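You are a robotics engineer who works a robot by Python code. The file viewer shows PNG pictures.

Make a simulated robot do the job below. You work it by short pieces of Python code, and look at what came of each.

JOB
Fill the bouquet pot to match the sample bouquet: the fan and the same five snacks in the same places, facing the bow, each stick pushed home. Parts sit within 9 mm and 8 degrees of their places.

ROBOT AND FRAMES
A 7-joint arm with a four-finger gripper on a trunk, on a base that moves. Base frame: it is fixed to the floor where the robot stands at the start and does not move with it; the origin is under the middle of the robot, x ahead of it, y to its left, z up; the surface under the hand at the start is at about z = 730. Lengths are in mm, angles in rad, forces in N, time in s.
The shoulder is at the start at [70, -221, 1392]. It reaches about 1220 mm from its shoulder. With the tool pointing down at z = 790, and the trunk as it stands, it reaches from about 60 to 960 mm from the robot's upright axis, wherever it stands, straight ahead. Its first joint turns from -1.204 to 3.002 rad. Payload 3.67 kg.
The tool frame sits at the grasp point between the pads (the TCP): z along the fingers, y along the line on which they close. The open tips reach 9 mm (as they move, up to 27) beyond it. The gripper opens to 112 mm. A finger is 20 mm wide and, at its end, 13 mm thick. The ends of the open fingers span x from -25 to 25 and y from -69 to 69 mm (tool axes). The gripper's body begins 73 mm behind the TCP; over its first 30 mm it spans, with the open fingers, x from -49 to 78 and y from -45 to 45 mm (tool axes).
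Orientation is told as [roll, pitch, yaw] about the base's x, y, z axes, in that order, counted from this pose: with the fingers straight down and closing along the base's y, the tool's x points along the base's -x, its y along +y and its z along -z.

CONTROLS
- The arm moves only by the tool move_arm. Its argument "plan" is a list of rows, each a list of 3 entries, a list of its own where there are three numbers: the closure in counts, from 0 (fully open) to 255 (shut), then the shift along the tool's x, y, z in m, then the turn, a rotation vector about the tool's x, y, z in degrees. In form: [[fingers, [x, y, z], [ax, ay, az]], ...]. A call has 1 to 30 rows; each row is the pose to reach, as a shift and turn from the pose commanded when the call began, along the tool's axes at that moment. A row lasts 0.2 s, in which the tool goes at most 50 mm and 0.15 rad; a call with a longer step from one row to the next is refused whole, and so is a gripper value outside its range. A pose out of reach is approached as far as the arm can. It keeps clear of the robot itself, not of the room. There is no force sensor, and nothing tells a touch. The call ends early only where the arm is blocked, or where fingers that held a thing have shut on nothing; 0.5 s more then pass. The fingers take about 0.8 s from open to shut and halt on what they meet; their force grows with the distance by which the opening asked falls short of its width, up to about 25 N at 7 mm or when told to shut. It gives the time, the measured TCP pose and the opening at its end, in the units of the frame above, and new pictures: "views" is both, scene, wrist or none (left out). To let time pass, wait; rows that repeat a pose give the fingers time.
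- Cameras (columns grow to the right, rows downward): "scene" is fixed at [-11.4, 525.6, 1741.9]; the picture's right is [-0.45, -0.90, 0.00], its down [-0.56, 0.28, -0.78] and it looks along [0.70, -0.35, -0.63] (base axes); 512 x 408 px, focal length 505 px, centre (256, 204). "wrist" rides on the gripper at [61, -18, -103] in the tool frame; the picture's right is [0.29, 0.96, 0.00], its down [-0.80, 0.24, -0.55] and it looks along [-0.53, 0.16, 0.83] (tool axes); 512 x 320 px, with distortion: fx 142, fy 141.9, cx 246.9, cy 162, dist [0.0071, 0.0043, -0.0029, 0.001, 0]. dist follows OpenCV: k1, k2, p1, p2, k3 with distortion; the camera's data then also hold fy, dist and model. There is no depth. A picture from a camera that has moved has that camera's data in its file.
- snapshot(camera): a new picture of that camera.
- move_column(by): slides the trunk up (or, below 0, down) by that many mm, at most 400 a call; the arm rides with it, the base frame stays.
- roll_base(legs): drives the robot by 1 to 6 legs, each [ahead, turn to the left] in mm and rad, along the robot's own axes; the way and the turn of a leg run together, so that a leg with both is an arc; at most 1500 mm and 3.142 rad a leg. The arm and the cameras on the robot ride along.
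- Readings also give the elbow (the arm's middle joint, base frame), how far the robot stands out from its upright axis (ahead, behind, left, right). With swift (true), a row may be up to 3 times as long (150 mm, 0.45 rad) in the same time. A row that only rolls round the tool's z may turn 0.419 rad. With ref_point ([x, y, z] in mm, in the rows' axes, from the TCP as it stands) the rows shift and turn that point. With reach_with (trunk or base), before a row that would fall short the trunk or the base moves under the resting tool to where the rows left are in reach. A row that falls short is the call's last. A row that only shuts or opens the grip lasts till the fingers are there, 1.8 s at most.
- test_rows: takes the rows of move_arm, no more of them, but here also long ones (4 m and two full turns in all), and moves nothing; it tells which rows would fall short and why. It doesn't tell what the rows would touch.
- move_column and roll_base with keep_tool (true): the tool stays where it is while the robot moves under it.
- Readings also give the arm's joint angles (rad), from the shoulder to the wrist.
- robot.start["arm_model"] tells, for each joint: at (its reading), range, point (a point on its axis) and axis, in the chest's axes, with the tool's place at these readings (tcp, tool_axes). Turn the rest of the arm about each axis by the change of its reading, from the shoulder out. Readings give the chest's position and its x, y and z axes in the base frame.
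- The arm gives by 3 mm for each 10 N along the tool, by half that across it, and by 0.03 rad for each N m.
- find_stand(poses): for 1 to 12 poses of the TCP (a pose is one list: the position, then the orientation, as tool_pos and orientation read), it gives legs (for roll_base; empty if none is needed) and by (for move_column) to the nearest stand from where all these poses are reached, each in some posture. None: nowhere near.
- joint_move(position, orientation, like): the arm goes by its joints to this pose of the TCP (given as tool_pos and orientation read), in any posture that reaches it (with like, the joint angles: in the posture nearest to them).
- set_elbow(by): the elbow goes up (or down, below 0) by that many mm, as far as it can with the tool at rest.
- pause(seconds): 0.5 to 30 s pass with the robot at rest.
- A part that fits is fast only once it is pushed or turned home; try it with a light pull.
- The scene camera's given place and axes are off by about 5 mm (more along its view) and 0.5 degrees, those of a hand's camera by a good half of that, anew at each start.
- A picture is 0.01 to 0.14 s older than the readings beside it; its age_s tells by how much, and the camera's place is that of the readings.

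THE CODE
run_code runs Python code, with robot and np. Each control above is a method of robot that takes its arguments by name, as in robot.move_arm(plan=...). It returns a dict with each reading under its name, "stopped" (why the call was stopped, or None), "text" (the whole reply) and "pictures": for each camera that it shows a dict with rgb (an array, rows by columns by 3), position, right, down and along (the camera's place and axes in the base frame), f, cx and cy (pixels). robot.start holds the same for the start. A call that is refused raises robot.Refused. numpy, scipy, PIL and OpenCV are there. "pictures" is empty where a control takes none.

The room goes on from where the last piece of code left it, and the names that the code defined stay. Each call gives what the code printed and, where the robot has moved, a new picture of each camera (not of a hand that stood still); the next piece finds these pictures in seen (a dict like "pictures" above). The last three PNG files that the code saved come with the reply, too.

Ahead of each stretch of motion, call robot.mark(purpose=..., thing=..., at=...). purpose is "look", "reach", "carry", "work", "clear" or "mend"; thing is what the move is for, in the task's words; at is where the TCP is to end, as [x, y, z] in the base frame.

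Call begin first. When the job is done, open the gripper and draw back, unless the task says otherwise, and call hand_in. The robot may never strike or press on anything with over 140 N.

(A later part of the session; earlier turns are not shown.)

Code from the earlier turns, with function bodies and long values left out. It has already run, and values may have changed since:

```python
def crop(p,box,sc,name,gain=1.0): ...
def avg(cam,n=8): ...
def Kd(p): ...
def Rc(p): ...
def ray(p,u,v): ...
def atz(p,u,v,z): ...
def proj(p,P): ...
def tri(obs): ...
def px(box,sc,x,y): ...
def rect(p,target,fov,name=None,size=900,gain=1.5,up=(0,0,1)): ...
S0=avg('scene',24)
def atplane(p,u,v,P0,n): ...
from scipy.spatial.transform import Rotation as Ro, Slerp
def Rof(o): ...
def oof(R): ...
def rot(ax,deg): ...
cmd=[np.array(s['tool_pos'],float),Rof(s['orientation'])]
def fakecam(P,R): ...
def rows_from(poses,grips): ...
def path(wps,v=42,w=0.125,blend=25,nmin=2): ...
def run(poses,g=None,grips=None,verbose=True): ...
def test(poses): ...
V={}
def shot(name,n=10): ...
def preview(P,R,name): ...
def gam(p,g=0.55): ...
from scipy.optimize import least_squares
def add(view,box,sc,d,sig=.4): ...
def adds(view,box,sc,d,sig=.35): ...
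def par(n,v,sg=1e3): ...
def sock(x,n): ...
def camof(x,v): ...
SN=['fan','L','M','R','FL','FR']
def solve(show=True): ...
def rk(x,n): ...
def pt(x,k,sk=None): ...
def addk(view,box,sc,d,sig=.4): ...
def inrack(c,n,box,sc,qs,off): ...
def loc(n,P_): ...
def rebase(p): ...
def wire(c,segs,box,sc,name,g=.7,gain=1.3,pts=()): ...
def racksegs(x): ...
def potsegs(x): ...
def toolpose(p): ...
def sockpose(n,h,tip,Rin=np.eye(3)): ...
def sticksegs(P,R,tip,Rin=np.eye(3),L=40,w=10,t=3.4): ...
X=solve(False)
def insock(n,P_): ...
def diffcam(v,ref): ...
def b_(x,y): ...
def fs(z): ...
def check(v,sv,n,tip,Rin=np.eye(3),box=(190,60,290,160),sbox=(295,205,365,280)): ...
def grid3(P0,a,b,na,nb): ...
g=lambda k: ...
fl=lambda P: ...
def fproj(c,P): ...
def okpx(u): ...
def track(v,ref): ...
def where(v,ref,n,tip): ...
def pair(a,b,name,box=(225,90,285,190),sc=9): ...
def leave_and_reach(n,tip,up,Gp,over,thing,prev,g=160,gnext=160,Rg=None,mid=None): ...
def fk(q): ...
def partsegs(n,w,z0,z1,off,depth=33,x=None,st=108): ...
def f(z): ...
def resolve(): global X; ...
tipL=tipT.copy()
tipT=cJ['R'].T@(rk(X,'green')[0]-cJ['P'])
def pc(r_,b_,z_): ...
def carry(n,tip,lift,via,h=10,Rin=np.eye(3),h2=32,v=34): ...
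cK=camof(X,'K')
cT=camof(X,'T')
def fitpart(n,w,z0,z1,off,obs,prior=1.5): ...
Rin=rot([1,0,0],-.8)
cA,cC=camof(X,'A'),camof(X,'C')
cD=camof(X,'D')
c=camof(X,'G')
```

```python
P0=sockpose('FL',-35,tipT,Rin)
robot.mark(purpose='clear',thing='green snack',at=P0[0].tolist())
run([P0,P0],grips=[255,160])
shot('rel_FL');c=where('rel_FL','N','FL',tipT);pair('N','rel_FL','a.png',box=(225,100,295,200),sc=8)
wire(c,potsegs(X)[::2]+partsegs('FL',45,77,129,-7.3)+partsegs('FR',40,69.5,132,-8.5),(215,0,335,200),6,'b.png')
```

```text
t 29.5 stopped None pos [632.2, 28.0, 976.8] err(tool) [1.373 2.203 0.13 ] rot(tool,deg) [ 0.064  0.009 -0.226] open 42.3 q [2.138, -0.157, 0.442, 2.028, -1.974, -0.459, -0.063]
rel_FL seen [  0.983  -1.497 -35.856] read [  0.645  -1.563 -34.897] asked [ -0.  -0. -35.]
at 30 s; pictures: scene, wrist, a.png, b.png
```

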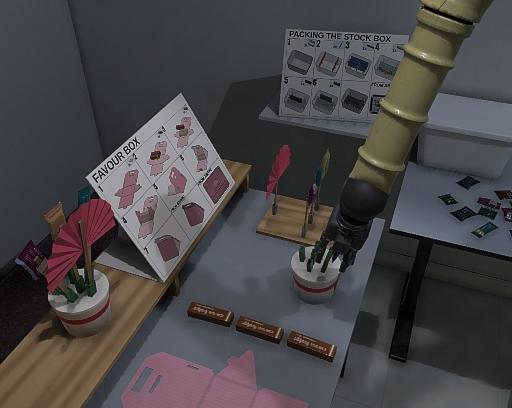

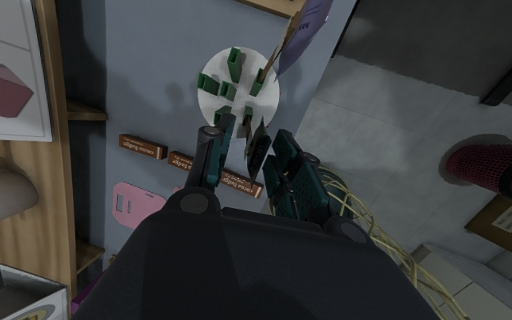

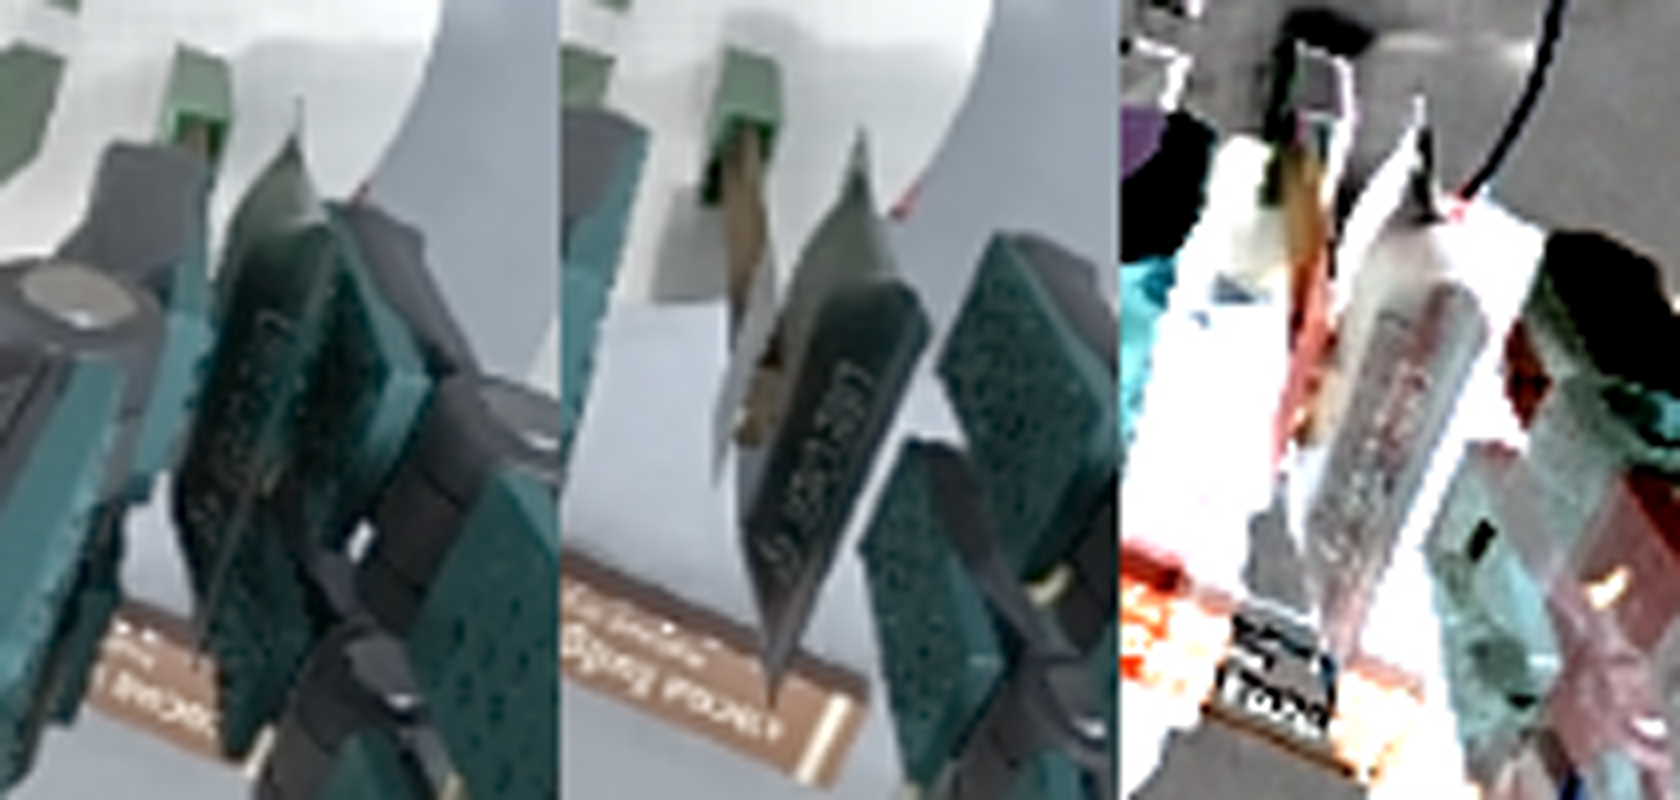

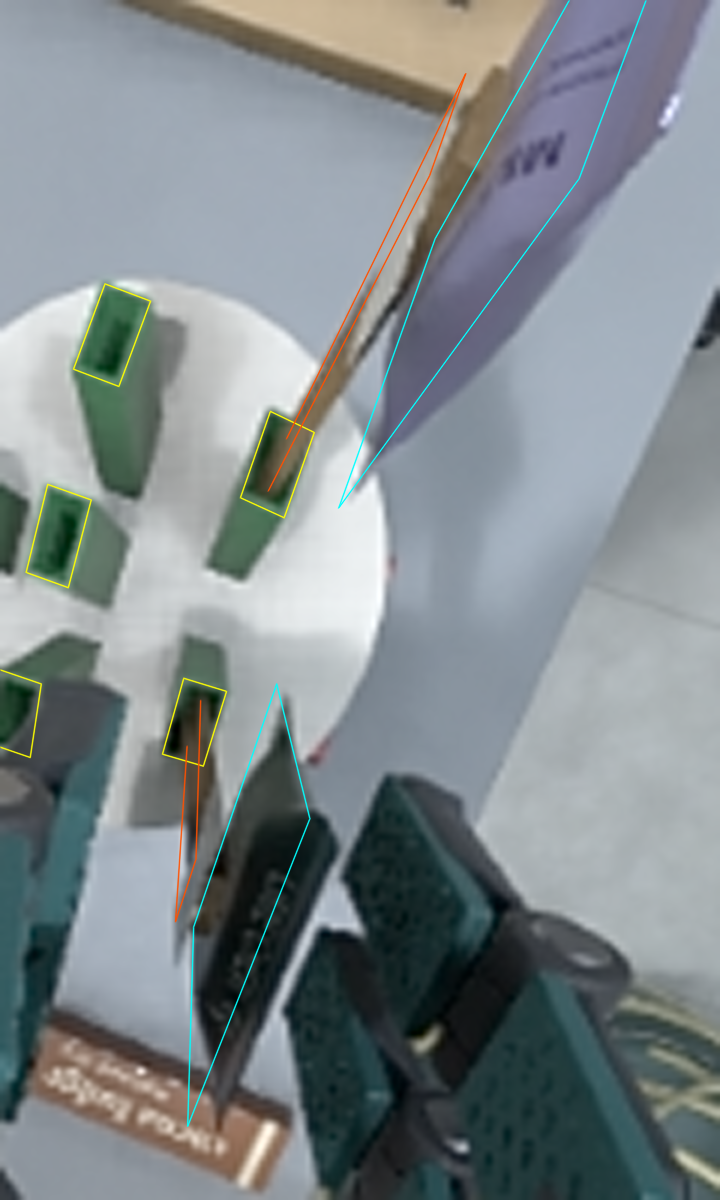

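```python
rs=least_squares(fs,[790,545,950,200,170,150,95,80,-4]).x
cG=camof(X,'G');cE=camof(X,'E')
qG=rect(gam(cG,.7),[795,540,1035],24,'a.png',1100,1.3)
qE=rect(gam(cE,.7),[795,540,1035],24,'b.png',1100,1.3)
crop(gam(S0,.7),(45,250,115,320),15,'c.png',1.2)
```

```text
at 30 s; pictures: a.png, b.png, c.png
```

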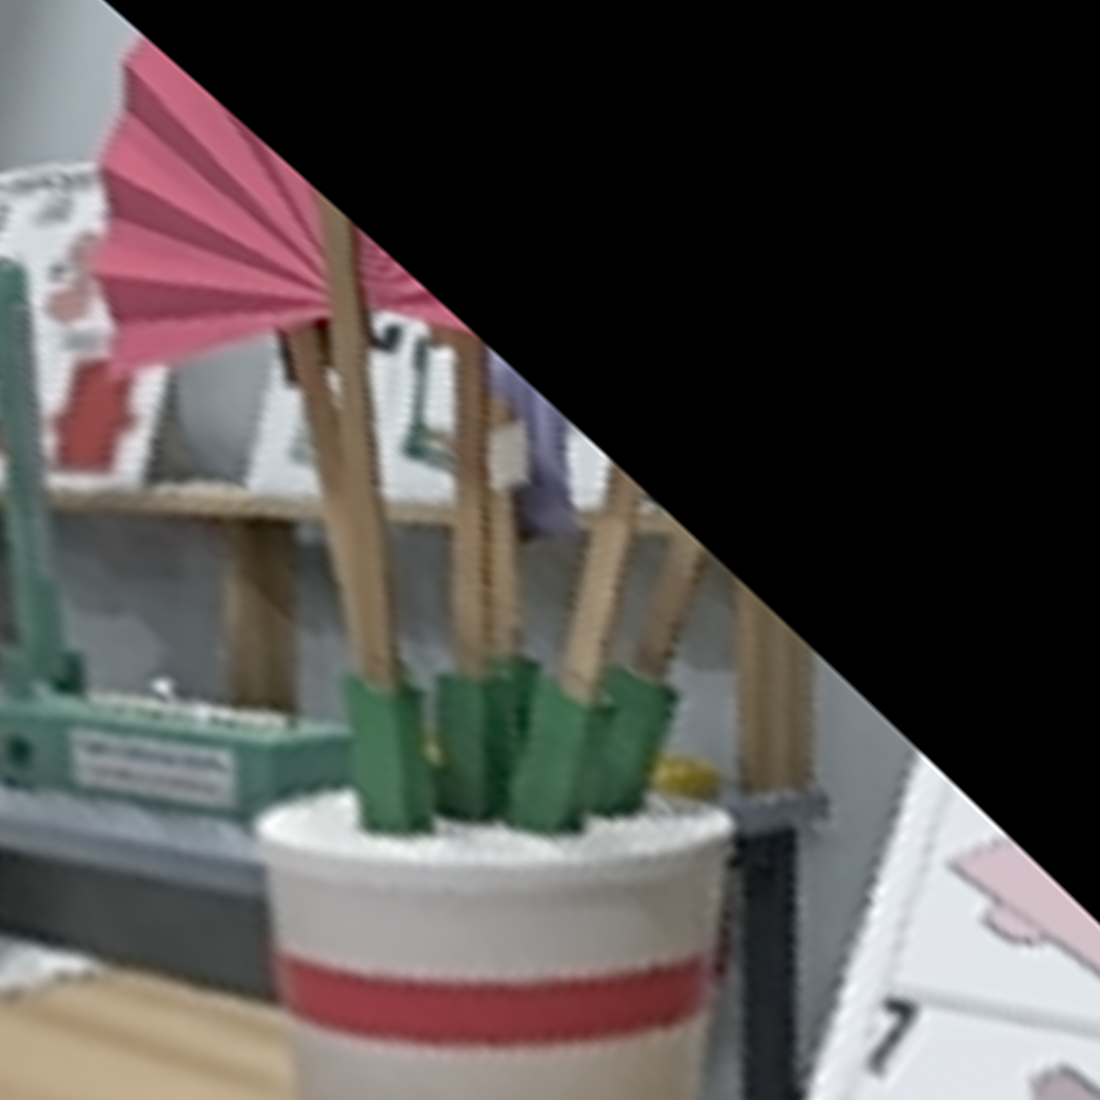

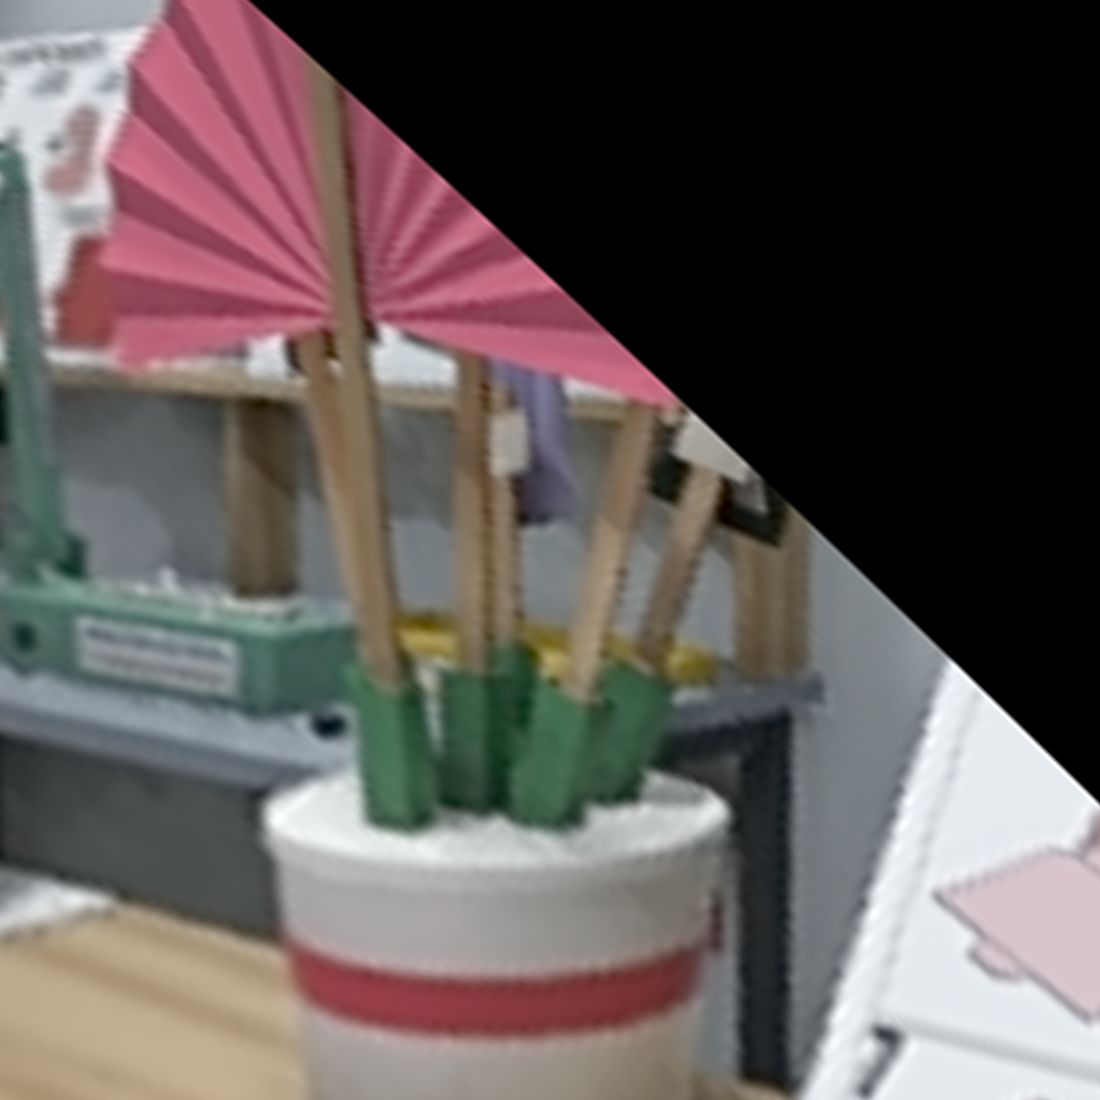

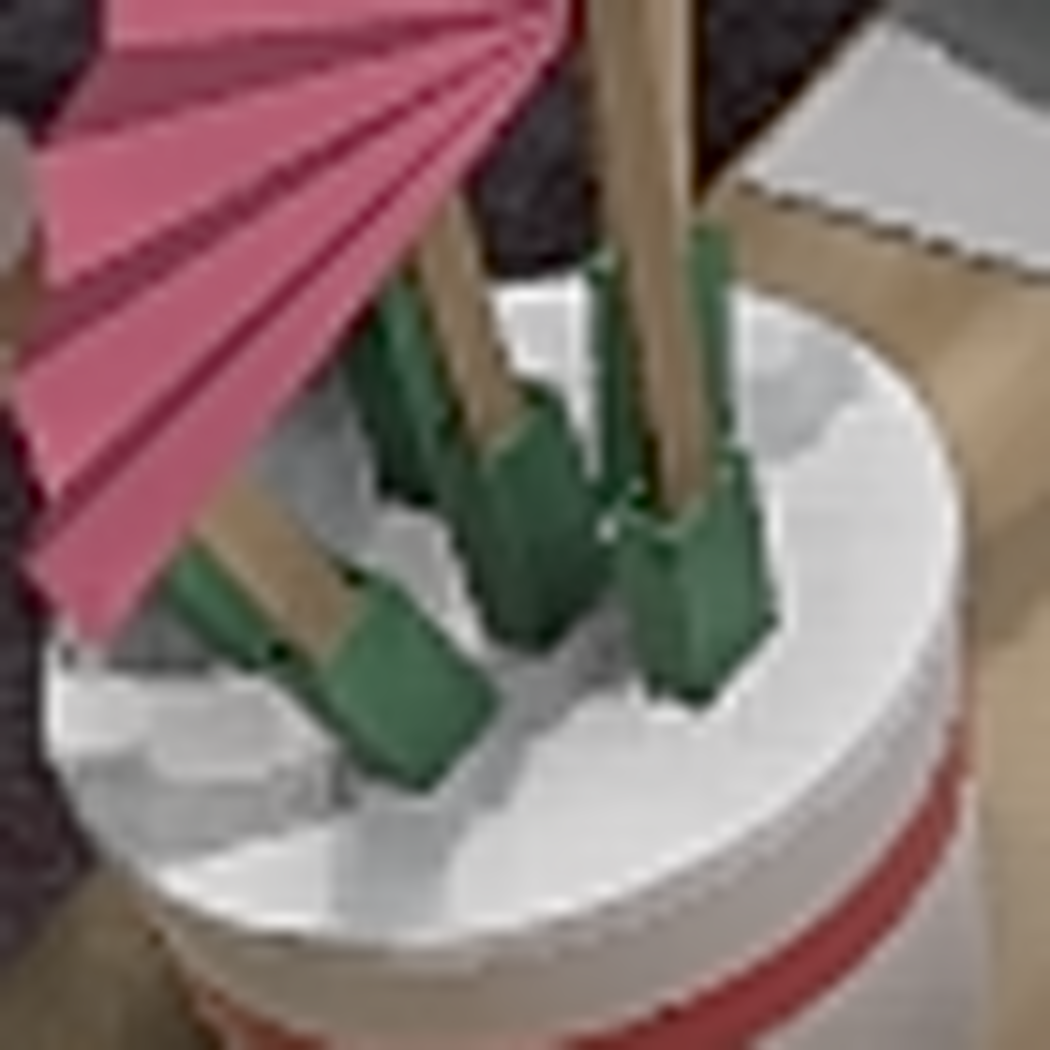

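```python
cB=camof(X,'B');cS=camof(X,'S');cA=camof(X,'A');cC=camof(X,'C');cI=camof(X,'I')
so=[(qG,('fan','t',1,1),(342,679)),(qG,('fan','b',1,1),(362,833)),(qG,('fan','b',-1,-1),(436,830)),(qG,('L','t',1,1),(538,678)),(qG,('L','b',1,1),(508,828)),(qG,('FL','t',-1,-1),(679,689)),(qG,('FL','b',-1,-1),(643,812)),(qG,('M','t',1,1),(437,675)),(qG,('FR','t',-1,-1),(542,660)),
 (qE,('fan','b',1,1),(367,824)),(qE,('L','b',1,1),(510,822)),(qE,('FL','t',-1,-1),(675,680))]
so+=[(cS,k,px((45,250),15,*q)) for k,q in [(('fan','b',1,1),(700,712)),(('fan','b',-1,1),(778,622)),(('fan','t',-1,1),(750,458)),(('fan','t',1,1),(672,542)),(('fan','t',1,-1),(612,520)),(('M','b',1,1),(540,658)),(('R','b',1,1),(425,796)),(('R','b',-1,1),(503,700)),(('R','t',-1,1),(395,572)),(('L','t',-1,1),(727,228))]]
def f2(z):
    x=dict(X);x.update(px=z[0],py=z[1],pz=z[2],yaw=z[3]);sk={n:sock(x,n) for n in SN}
    return np.concatenate([(proj(c,pt(x,k,sk))[0]-q)*np.dot(pt(x,k,sk)-c['position'],c['along'])/c['f'] for c,k,q in so])
r=least_squares(f2,rs[:4]);print(r.x,np.sqrt((r.fun**2).mean()),r.fun.round(1))
XS=dict(X);XS.update(px=r.x[0],py=r.x[1],pz=r.x[2],yaw=r.x[3])
def sl(n,c,q,off):
    base,M,top=sock(XS,n);return M.T@(atplane(c,*q,top+M[:,1]*off,M[:,1])-top)
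def sl3(n,obs):
    base,M,top=sock(XS,n);P_,e=tri(obs);return M.T@(P_-top),e
print('lav BL',sl('FR',qG,(580,528),-8.5),sl('FR',qE,(575,512),-8.5))
print('green',sl('FL',qE,(778,548),-7.3),sl('FL',qE,(650,490),-7.3),sl('FL',cB,b_(693,395),-7.3),sl('FL',cB,b_(652,523),-7.3))
print('purple',sl('R',qG,(287,380),-8.5))
print('teal',sl3('L',[(cS,*px((5,175),7,512,108)),(cB,*b_(612,135))]),sl3('L',[(cS,*px((5,175),7,587,75)),(cB,*b_(705,155))]))
print('fan',sl3('fan',[(cS,*px((5,175),7,530,324)),(cB,*b_(352,139))]),sl('fan',cB,b_(390,62),-3),sl('fan',qE,(355,318),-3))
print('green rack',loc('green',tri([(cA,*px((100,0),10,690,123)),(cC,*px((235,0),10,443,210))])[0]))
fitpart('FR',40,69.4,132,-8.5,[('rel_FR',(225,95),11,dict(BR=(458,197),TR=(657,490),TL=(413,1030))),('K',(240,0),11,dict(BL=(325,853),TL=(672,400))),('rel_FL',(215,0),6,dict(BL=(352,497),TL=(668,128)))])
```

```text
[783.549 553.194 967.462 221.964] 0.5853867855483936 [ 0.9  1.6 -0.7 -0.7 -0.7  0.8  0.3  0.1 -0.6  0.3  0.4  0.2 -1.   0.7
 -0.3 -0.6 -0.4  0.2 -0.6 -0.2 -0.8  0.   0.6  0.6  0.2 -0.3 -0.3  0.2
 -0.3 -0.9  0.  -0.5  0.1 -0.9  0.4 -0.3 -0.4 -0.6  0.3 -0.  -1.3 -0.5
 -0.4 -0.1]
lav BL [-20.694  -8.5    34.384] [-19.108  -8.5    35.681]
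green [-22.591  -7.3    41.948] [22.698 -7.3   42.751] [-22.413  -7.3    93.67 ] [-22.539  -7.3    43.852]
purple [22.362 -8.5   84.773]
teal (array([ 16.38 ,  -5.895, 171.192]), [array([-0. ,  0.2]), array([-0.4,  0.1])]) (array([-19.098,  -8.446, 170.084]), [array([ 0. , -0.5]), array([ 0.9, -0. ])])
fan (array([ -0.167,   1.546, 166.223]), [array([-0. , -0.2]), array([ 0.2, -0. ])]) [-15.861  -3.    190.392] [ 2.042 -3.    90.503]
green rack [-22.908 -10.005  76.686]
FR [ -0.606   2.246 -31.743   3.185   2.405  -0.25 ] res [-0.5  2.2  0.   0.2 -0.3 -1.4  0.6 -0.3  0.  -0.7  1.2 -1.3 -0.2  0.7
 -0.4  1.5]
at 30 s; pictures: none, as the robot has not moved
```

```python
def multi(vs,box,sc,name,g=.6):
    x0,y0,x1,y1=box;im=np.concatenate([gam(V[v],g)['rgb'][y0:y1,x0:x1] for v in vs],1);crop(im,(0,0,im.shape[1],im.shape[0]),sc,name,1.35)
multi(['N','rel_FL','I'],(240,105,280,195),12,'a.png')
multi(['H','rel_FR'],(240,105,290,195),12,'b.png')
fitpart('FL',45,76.7,127.5,-7.3,[('rel_FL',(225,100),8,dict(BR=(301,122),TR=(372,318),TL=(212,715)))])
fitpart('FL',45,76.7,127.5,-7.3,[('N',(225,100),8,dict(BR=(300,95),TR=(345,235),TL=(200,665)))])
crop(gam(V['rel_FL'],.7),(245,0,345,100),11,'c.png',1.3)
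```

```text
FL [  0.375   0.62  -31.496   2.171  -0.814   1.386] res [ 0.3  0.3 -0.2 -0.1  0.1  0.   0.3  0.4]
FL [ -1.093  -0.692 -33.601  -0.282   1.644   2.19 ] res [-0.2 -0.6  0.1  0.3 -0.1  0.  -0.7 -0.5]
at 30 s; pictures: a.png, b.png, c.png
```

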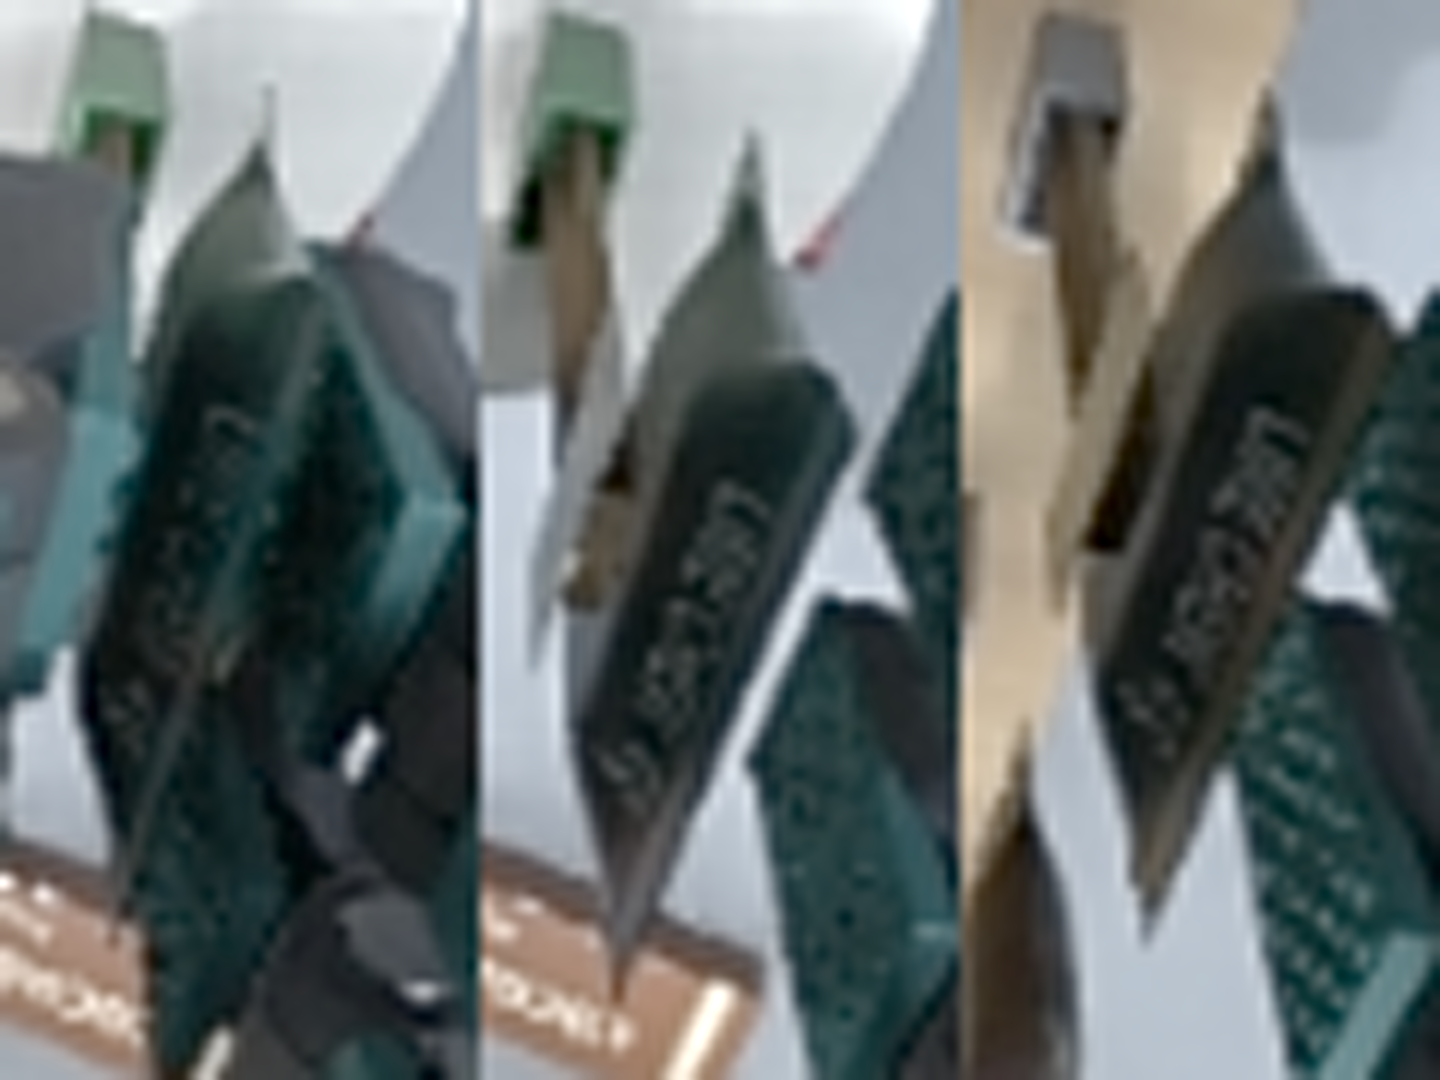

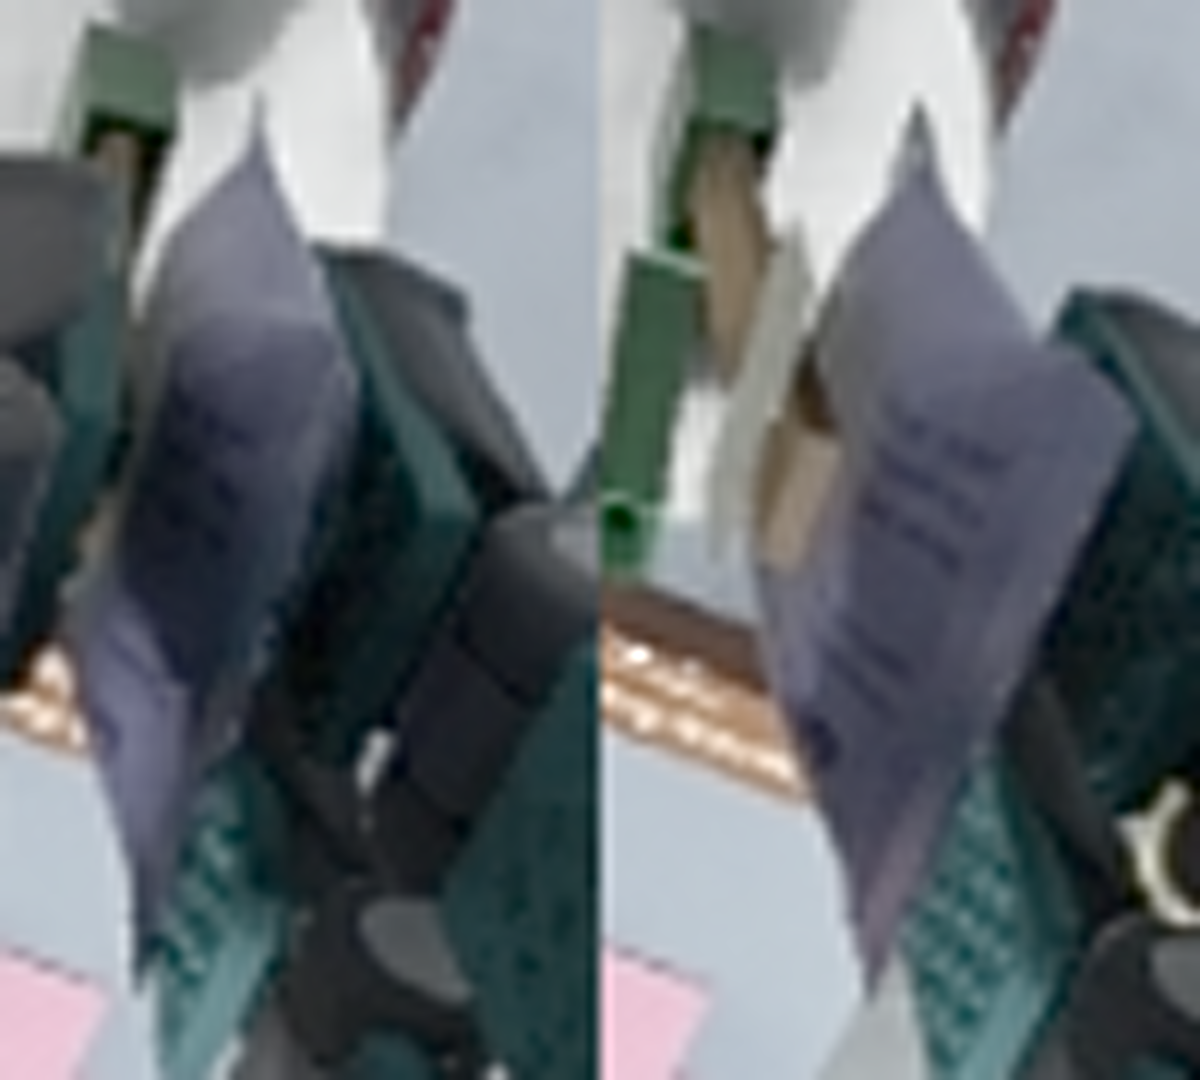

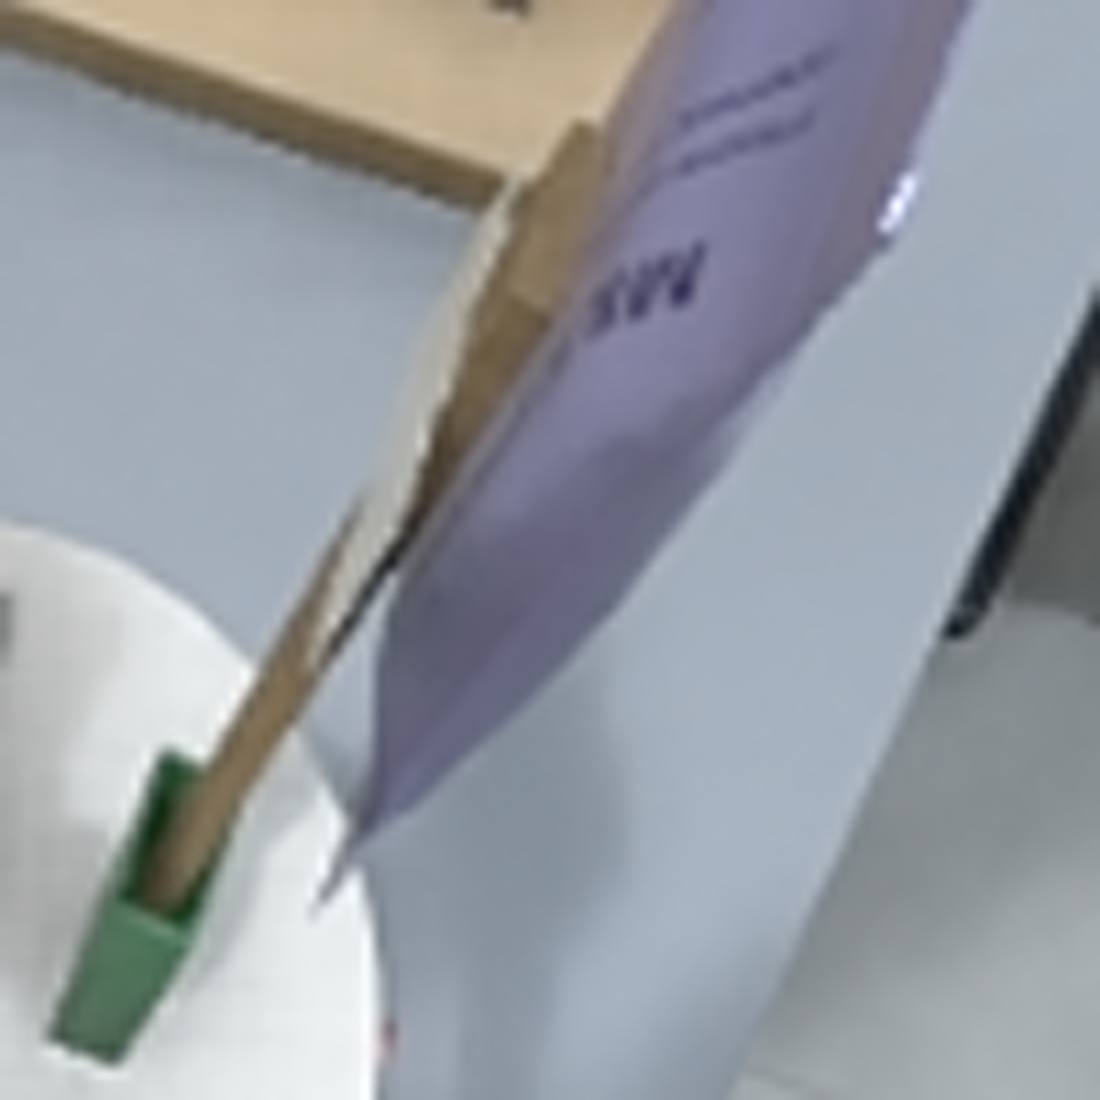

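```python
cmd[0]=camof(X,'rel_FL')['P'].copy()
P0=sockpose('FL',-35.3,tipT,Rin)
robot.mark(purpose='work',thing='green snack',at=P0[0].tolist())
run([P0,P0,sockpose('FL',-33,tipT,Rin)],grips=[190,226,226])
shot('O');where('O','rel_FL','FL',tipT);pair('N','O','a.png',box=(225,100,285,200))
```

```text
t 30.9 stopped None pos [634.1, 30.9, 979.3] err(tool) [ 1.134 -1.616  0.281] rot(tool,deg) [ 0.007  0.121 -0.251] open 13.7 q [2.145, -0.162, 0.44, 2.026, -1.958, -0.454, -0.073]
O seen [  1.538   1.044 -33.8  ] read [  1.067   1.01  -33.23 ] asked [  0.  -0. -33.]
at 31 s; pictures: scene, wrist, a.png
```

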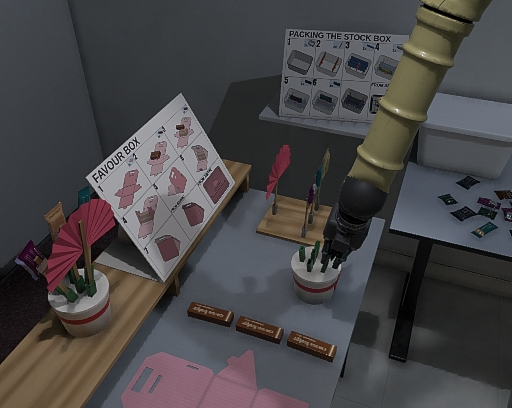

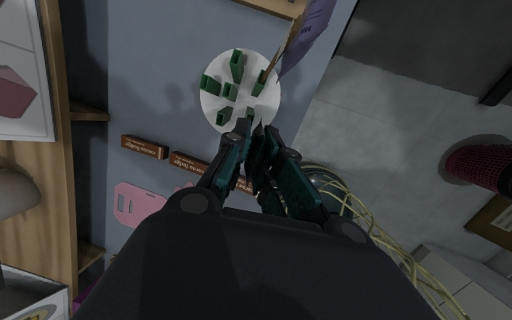

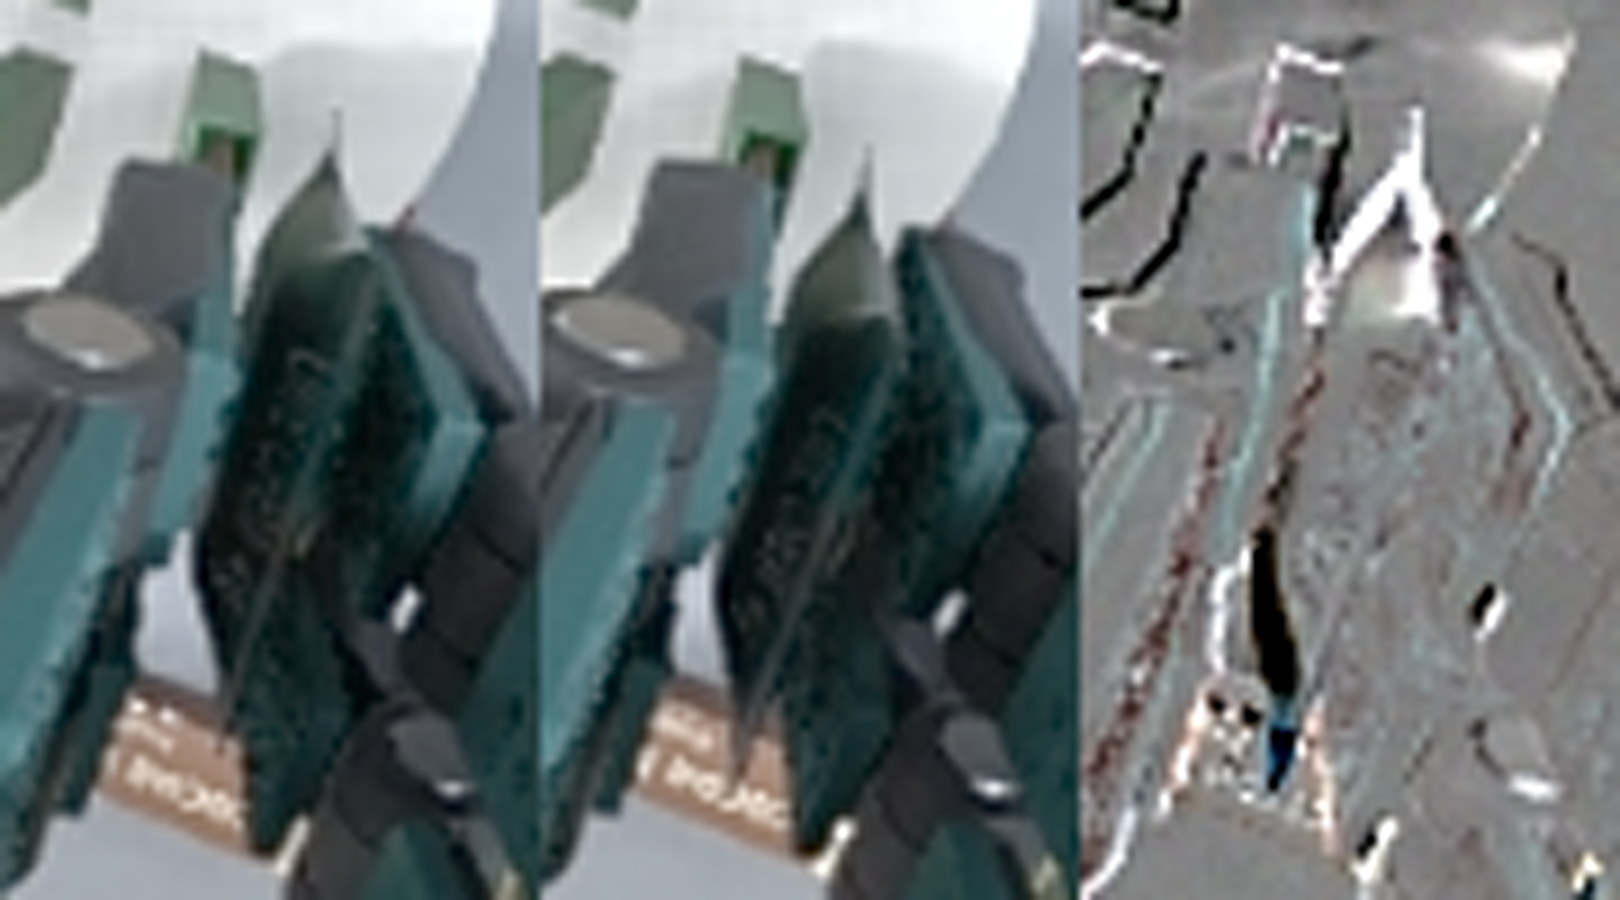

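```python
run([sockpose('FL',-31,tipT,Rin)])
shot('P');where('P','O','FL',tipT);pair('O','P','a.png',box=(225,100,285,200))
```

```text
t 31.6 stopped None pos [632.8, 30.0, 979.3] err(tool) [ 0.932 -0.068  1.893] rot(tool,deg) [ 0.007  0.121 -0.251] open 13.7 q [2.145, -0.162, 0.442, 2.028, -1.96, -0.456, -0.072]
P seen [  1.315   0.924 -33.084] read [  0.995   0.283 -33.296] asked [  0.   0. -31.]
at 32 s; pictures: scene, wrist, a.png
```

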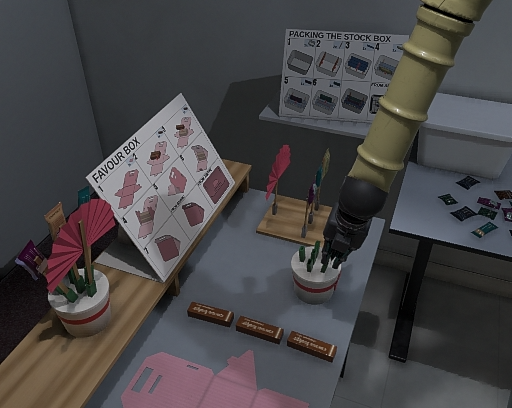

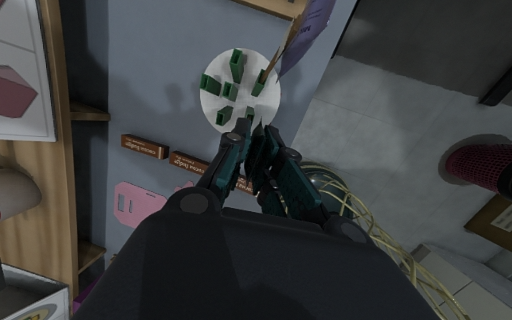

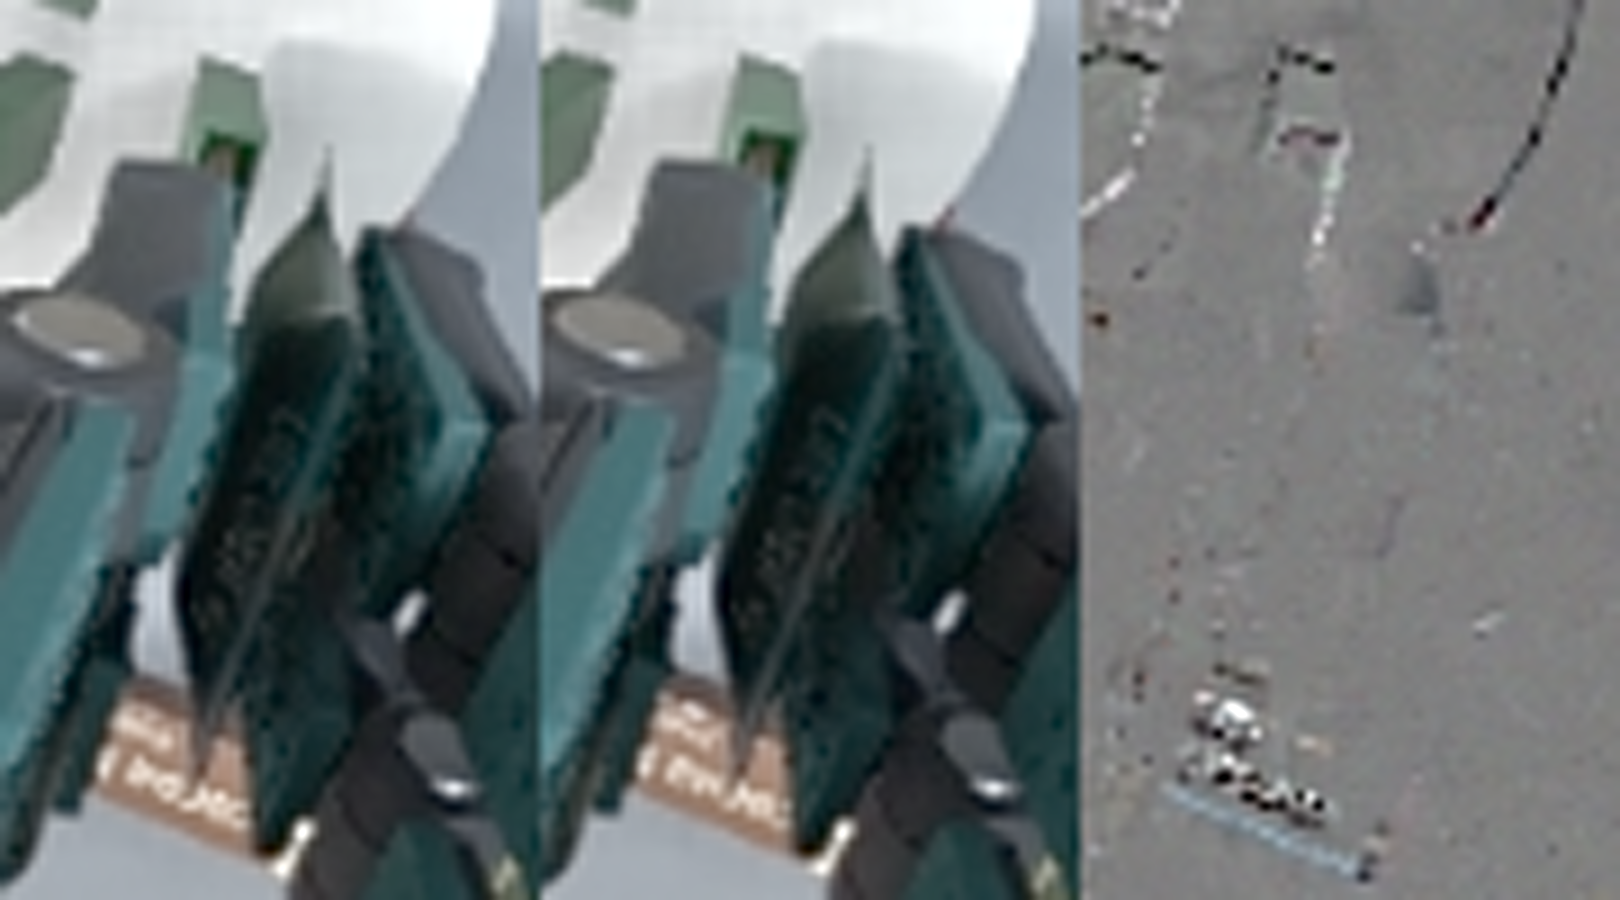

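```python
run([sockpose('FL',-29,tipT,Rin)])
shot('Q');where('Q','P','FL',tipT);pair('P','Q','a.png',box=(225,100,285,200))
```

```text
t 32.1 stopped None pos [631.6, 30.6, 981.3] err(tool) [ 0.201 -0.052  1.598] rot(tool,deg) [ 0.007  0.009 -0.226] open 13.7 q [2.15, -0.164, 0.443, 2.032, -1.955, -0.454, -0.072]
Q seen [  0.645   0.869 -30.773] read [ -0.231   0.51  -30.352] asked [ -0.  -0. -29.]
at 32 s; pictures: scene, wrist, a.png
```

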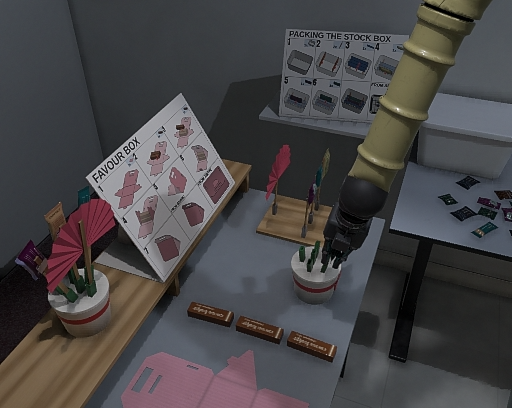

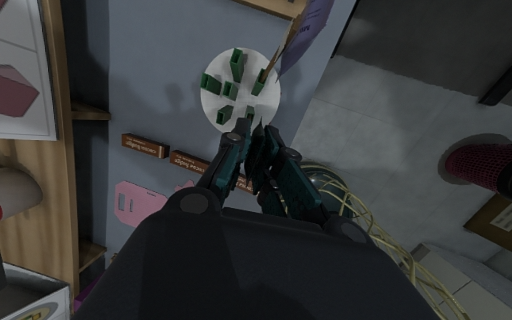

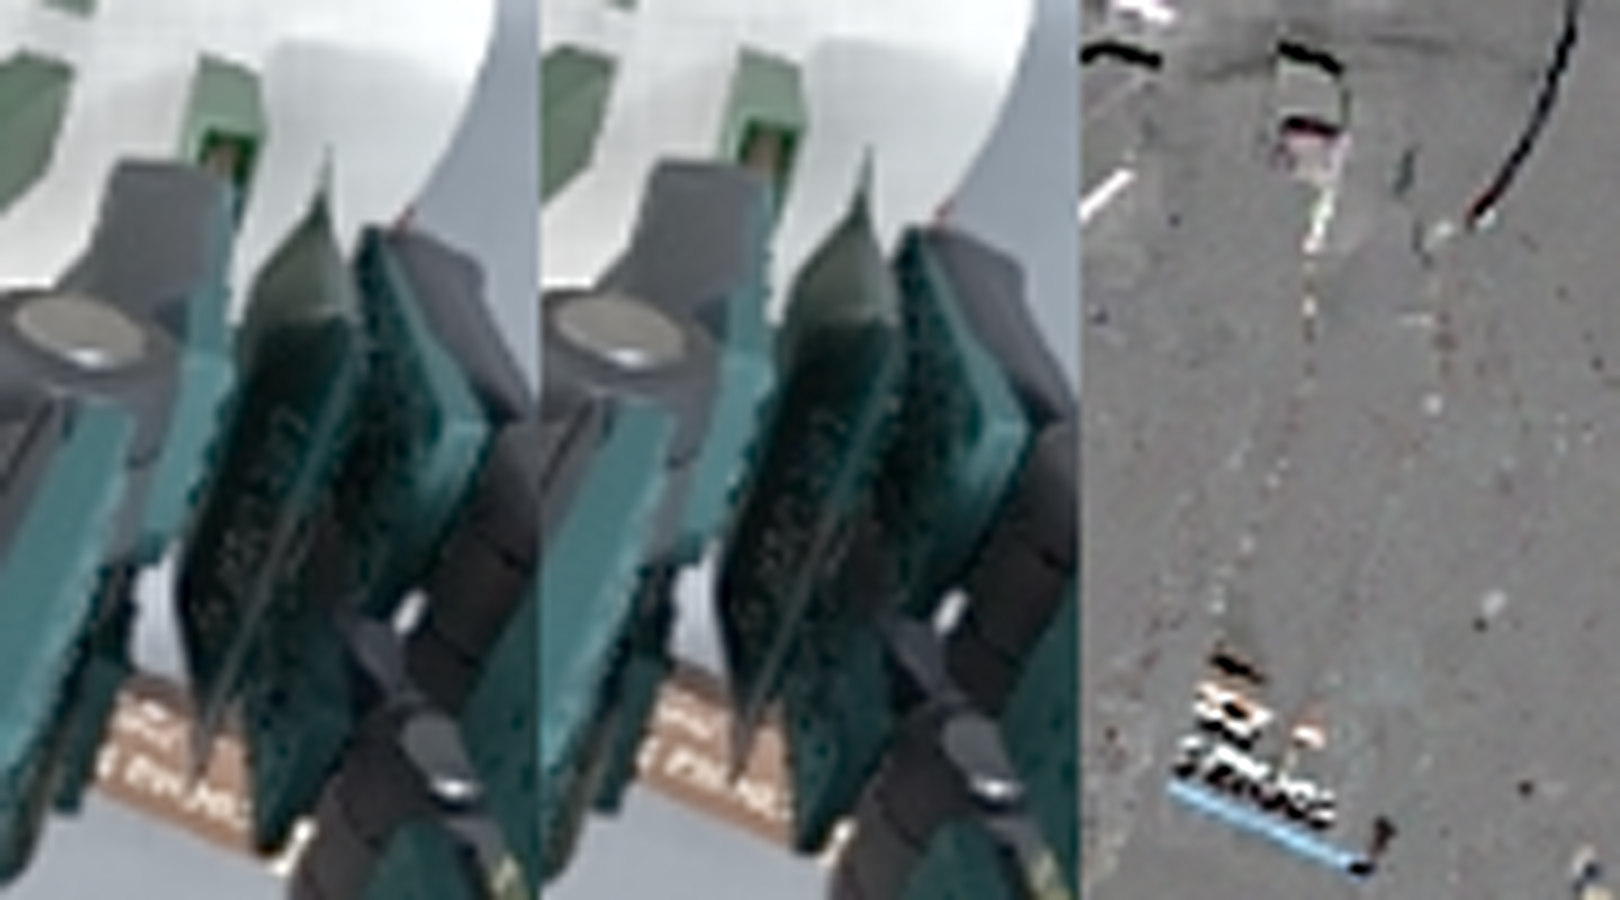

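```python
robot.mark(purpose='work',thing='green snack',at=sockpose('FL',-35,tipT,Rin)[0].tolist())
run([sockpose('FL',h,tipT,Rin) for h in(-22,-8,2,5)],g=255)
shot('R1',14);c=where('R1','K','FL',tipT);where('R1','Q','FL',tipT);pair('Q','R1','a.png',box=(225,100,285,200))
wire(c,potsegs(X)+sticksegs(c['P'],c['R'],tipT,t=3),(235,95,265,125),32,'b.png',gain=1.4)
```

```text
t 33.3 stopped None pos [621.5, 32.9, 1015.1] err(tool) [ 0.125 -1.318  0.286] rot(tool,deg) [ 0.007  0.121 -0.251] open 14.4 q [2.227, -0.168, 0.463, 2.079, -1.894, -0.436, -0.101]
R1 seen [-0.494  1.005  5.093] read [0.325 1.309 5.957] asked [-0. -0.  5.]
R1 seen [-0.451  0.97   4.946] read [0.325 1.309 5.957] asked [-0. -0.  5.]
at 33 s; pictures: scene, wrist, a.png, b.png
```

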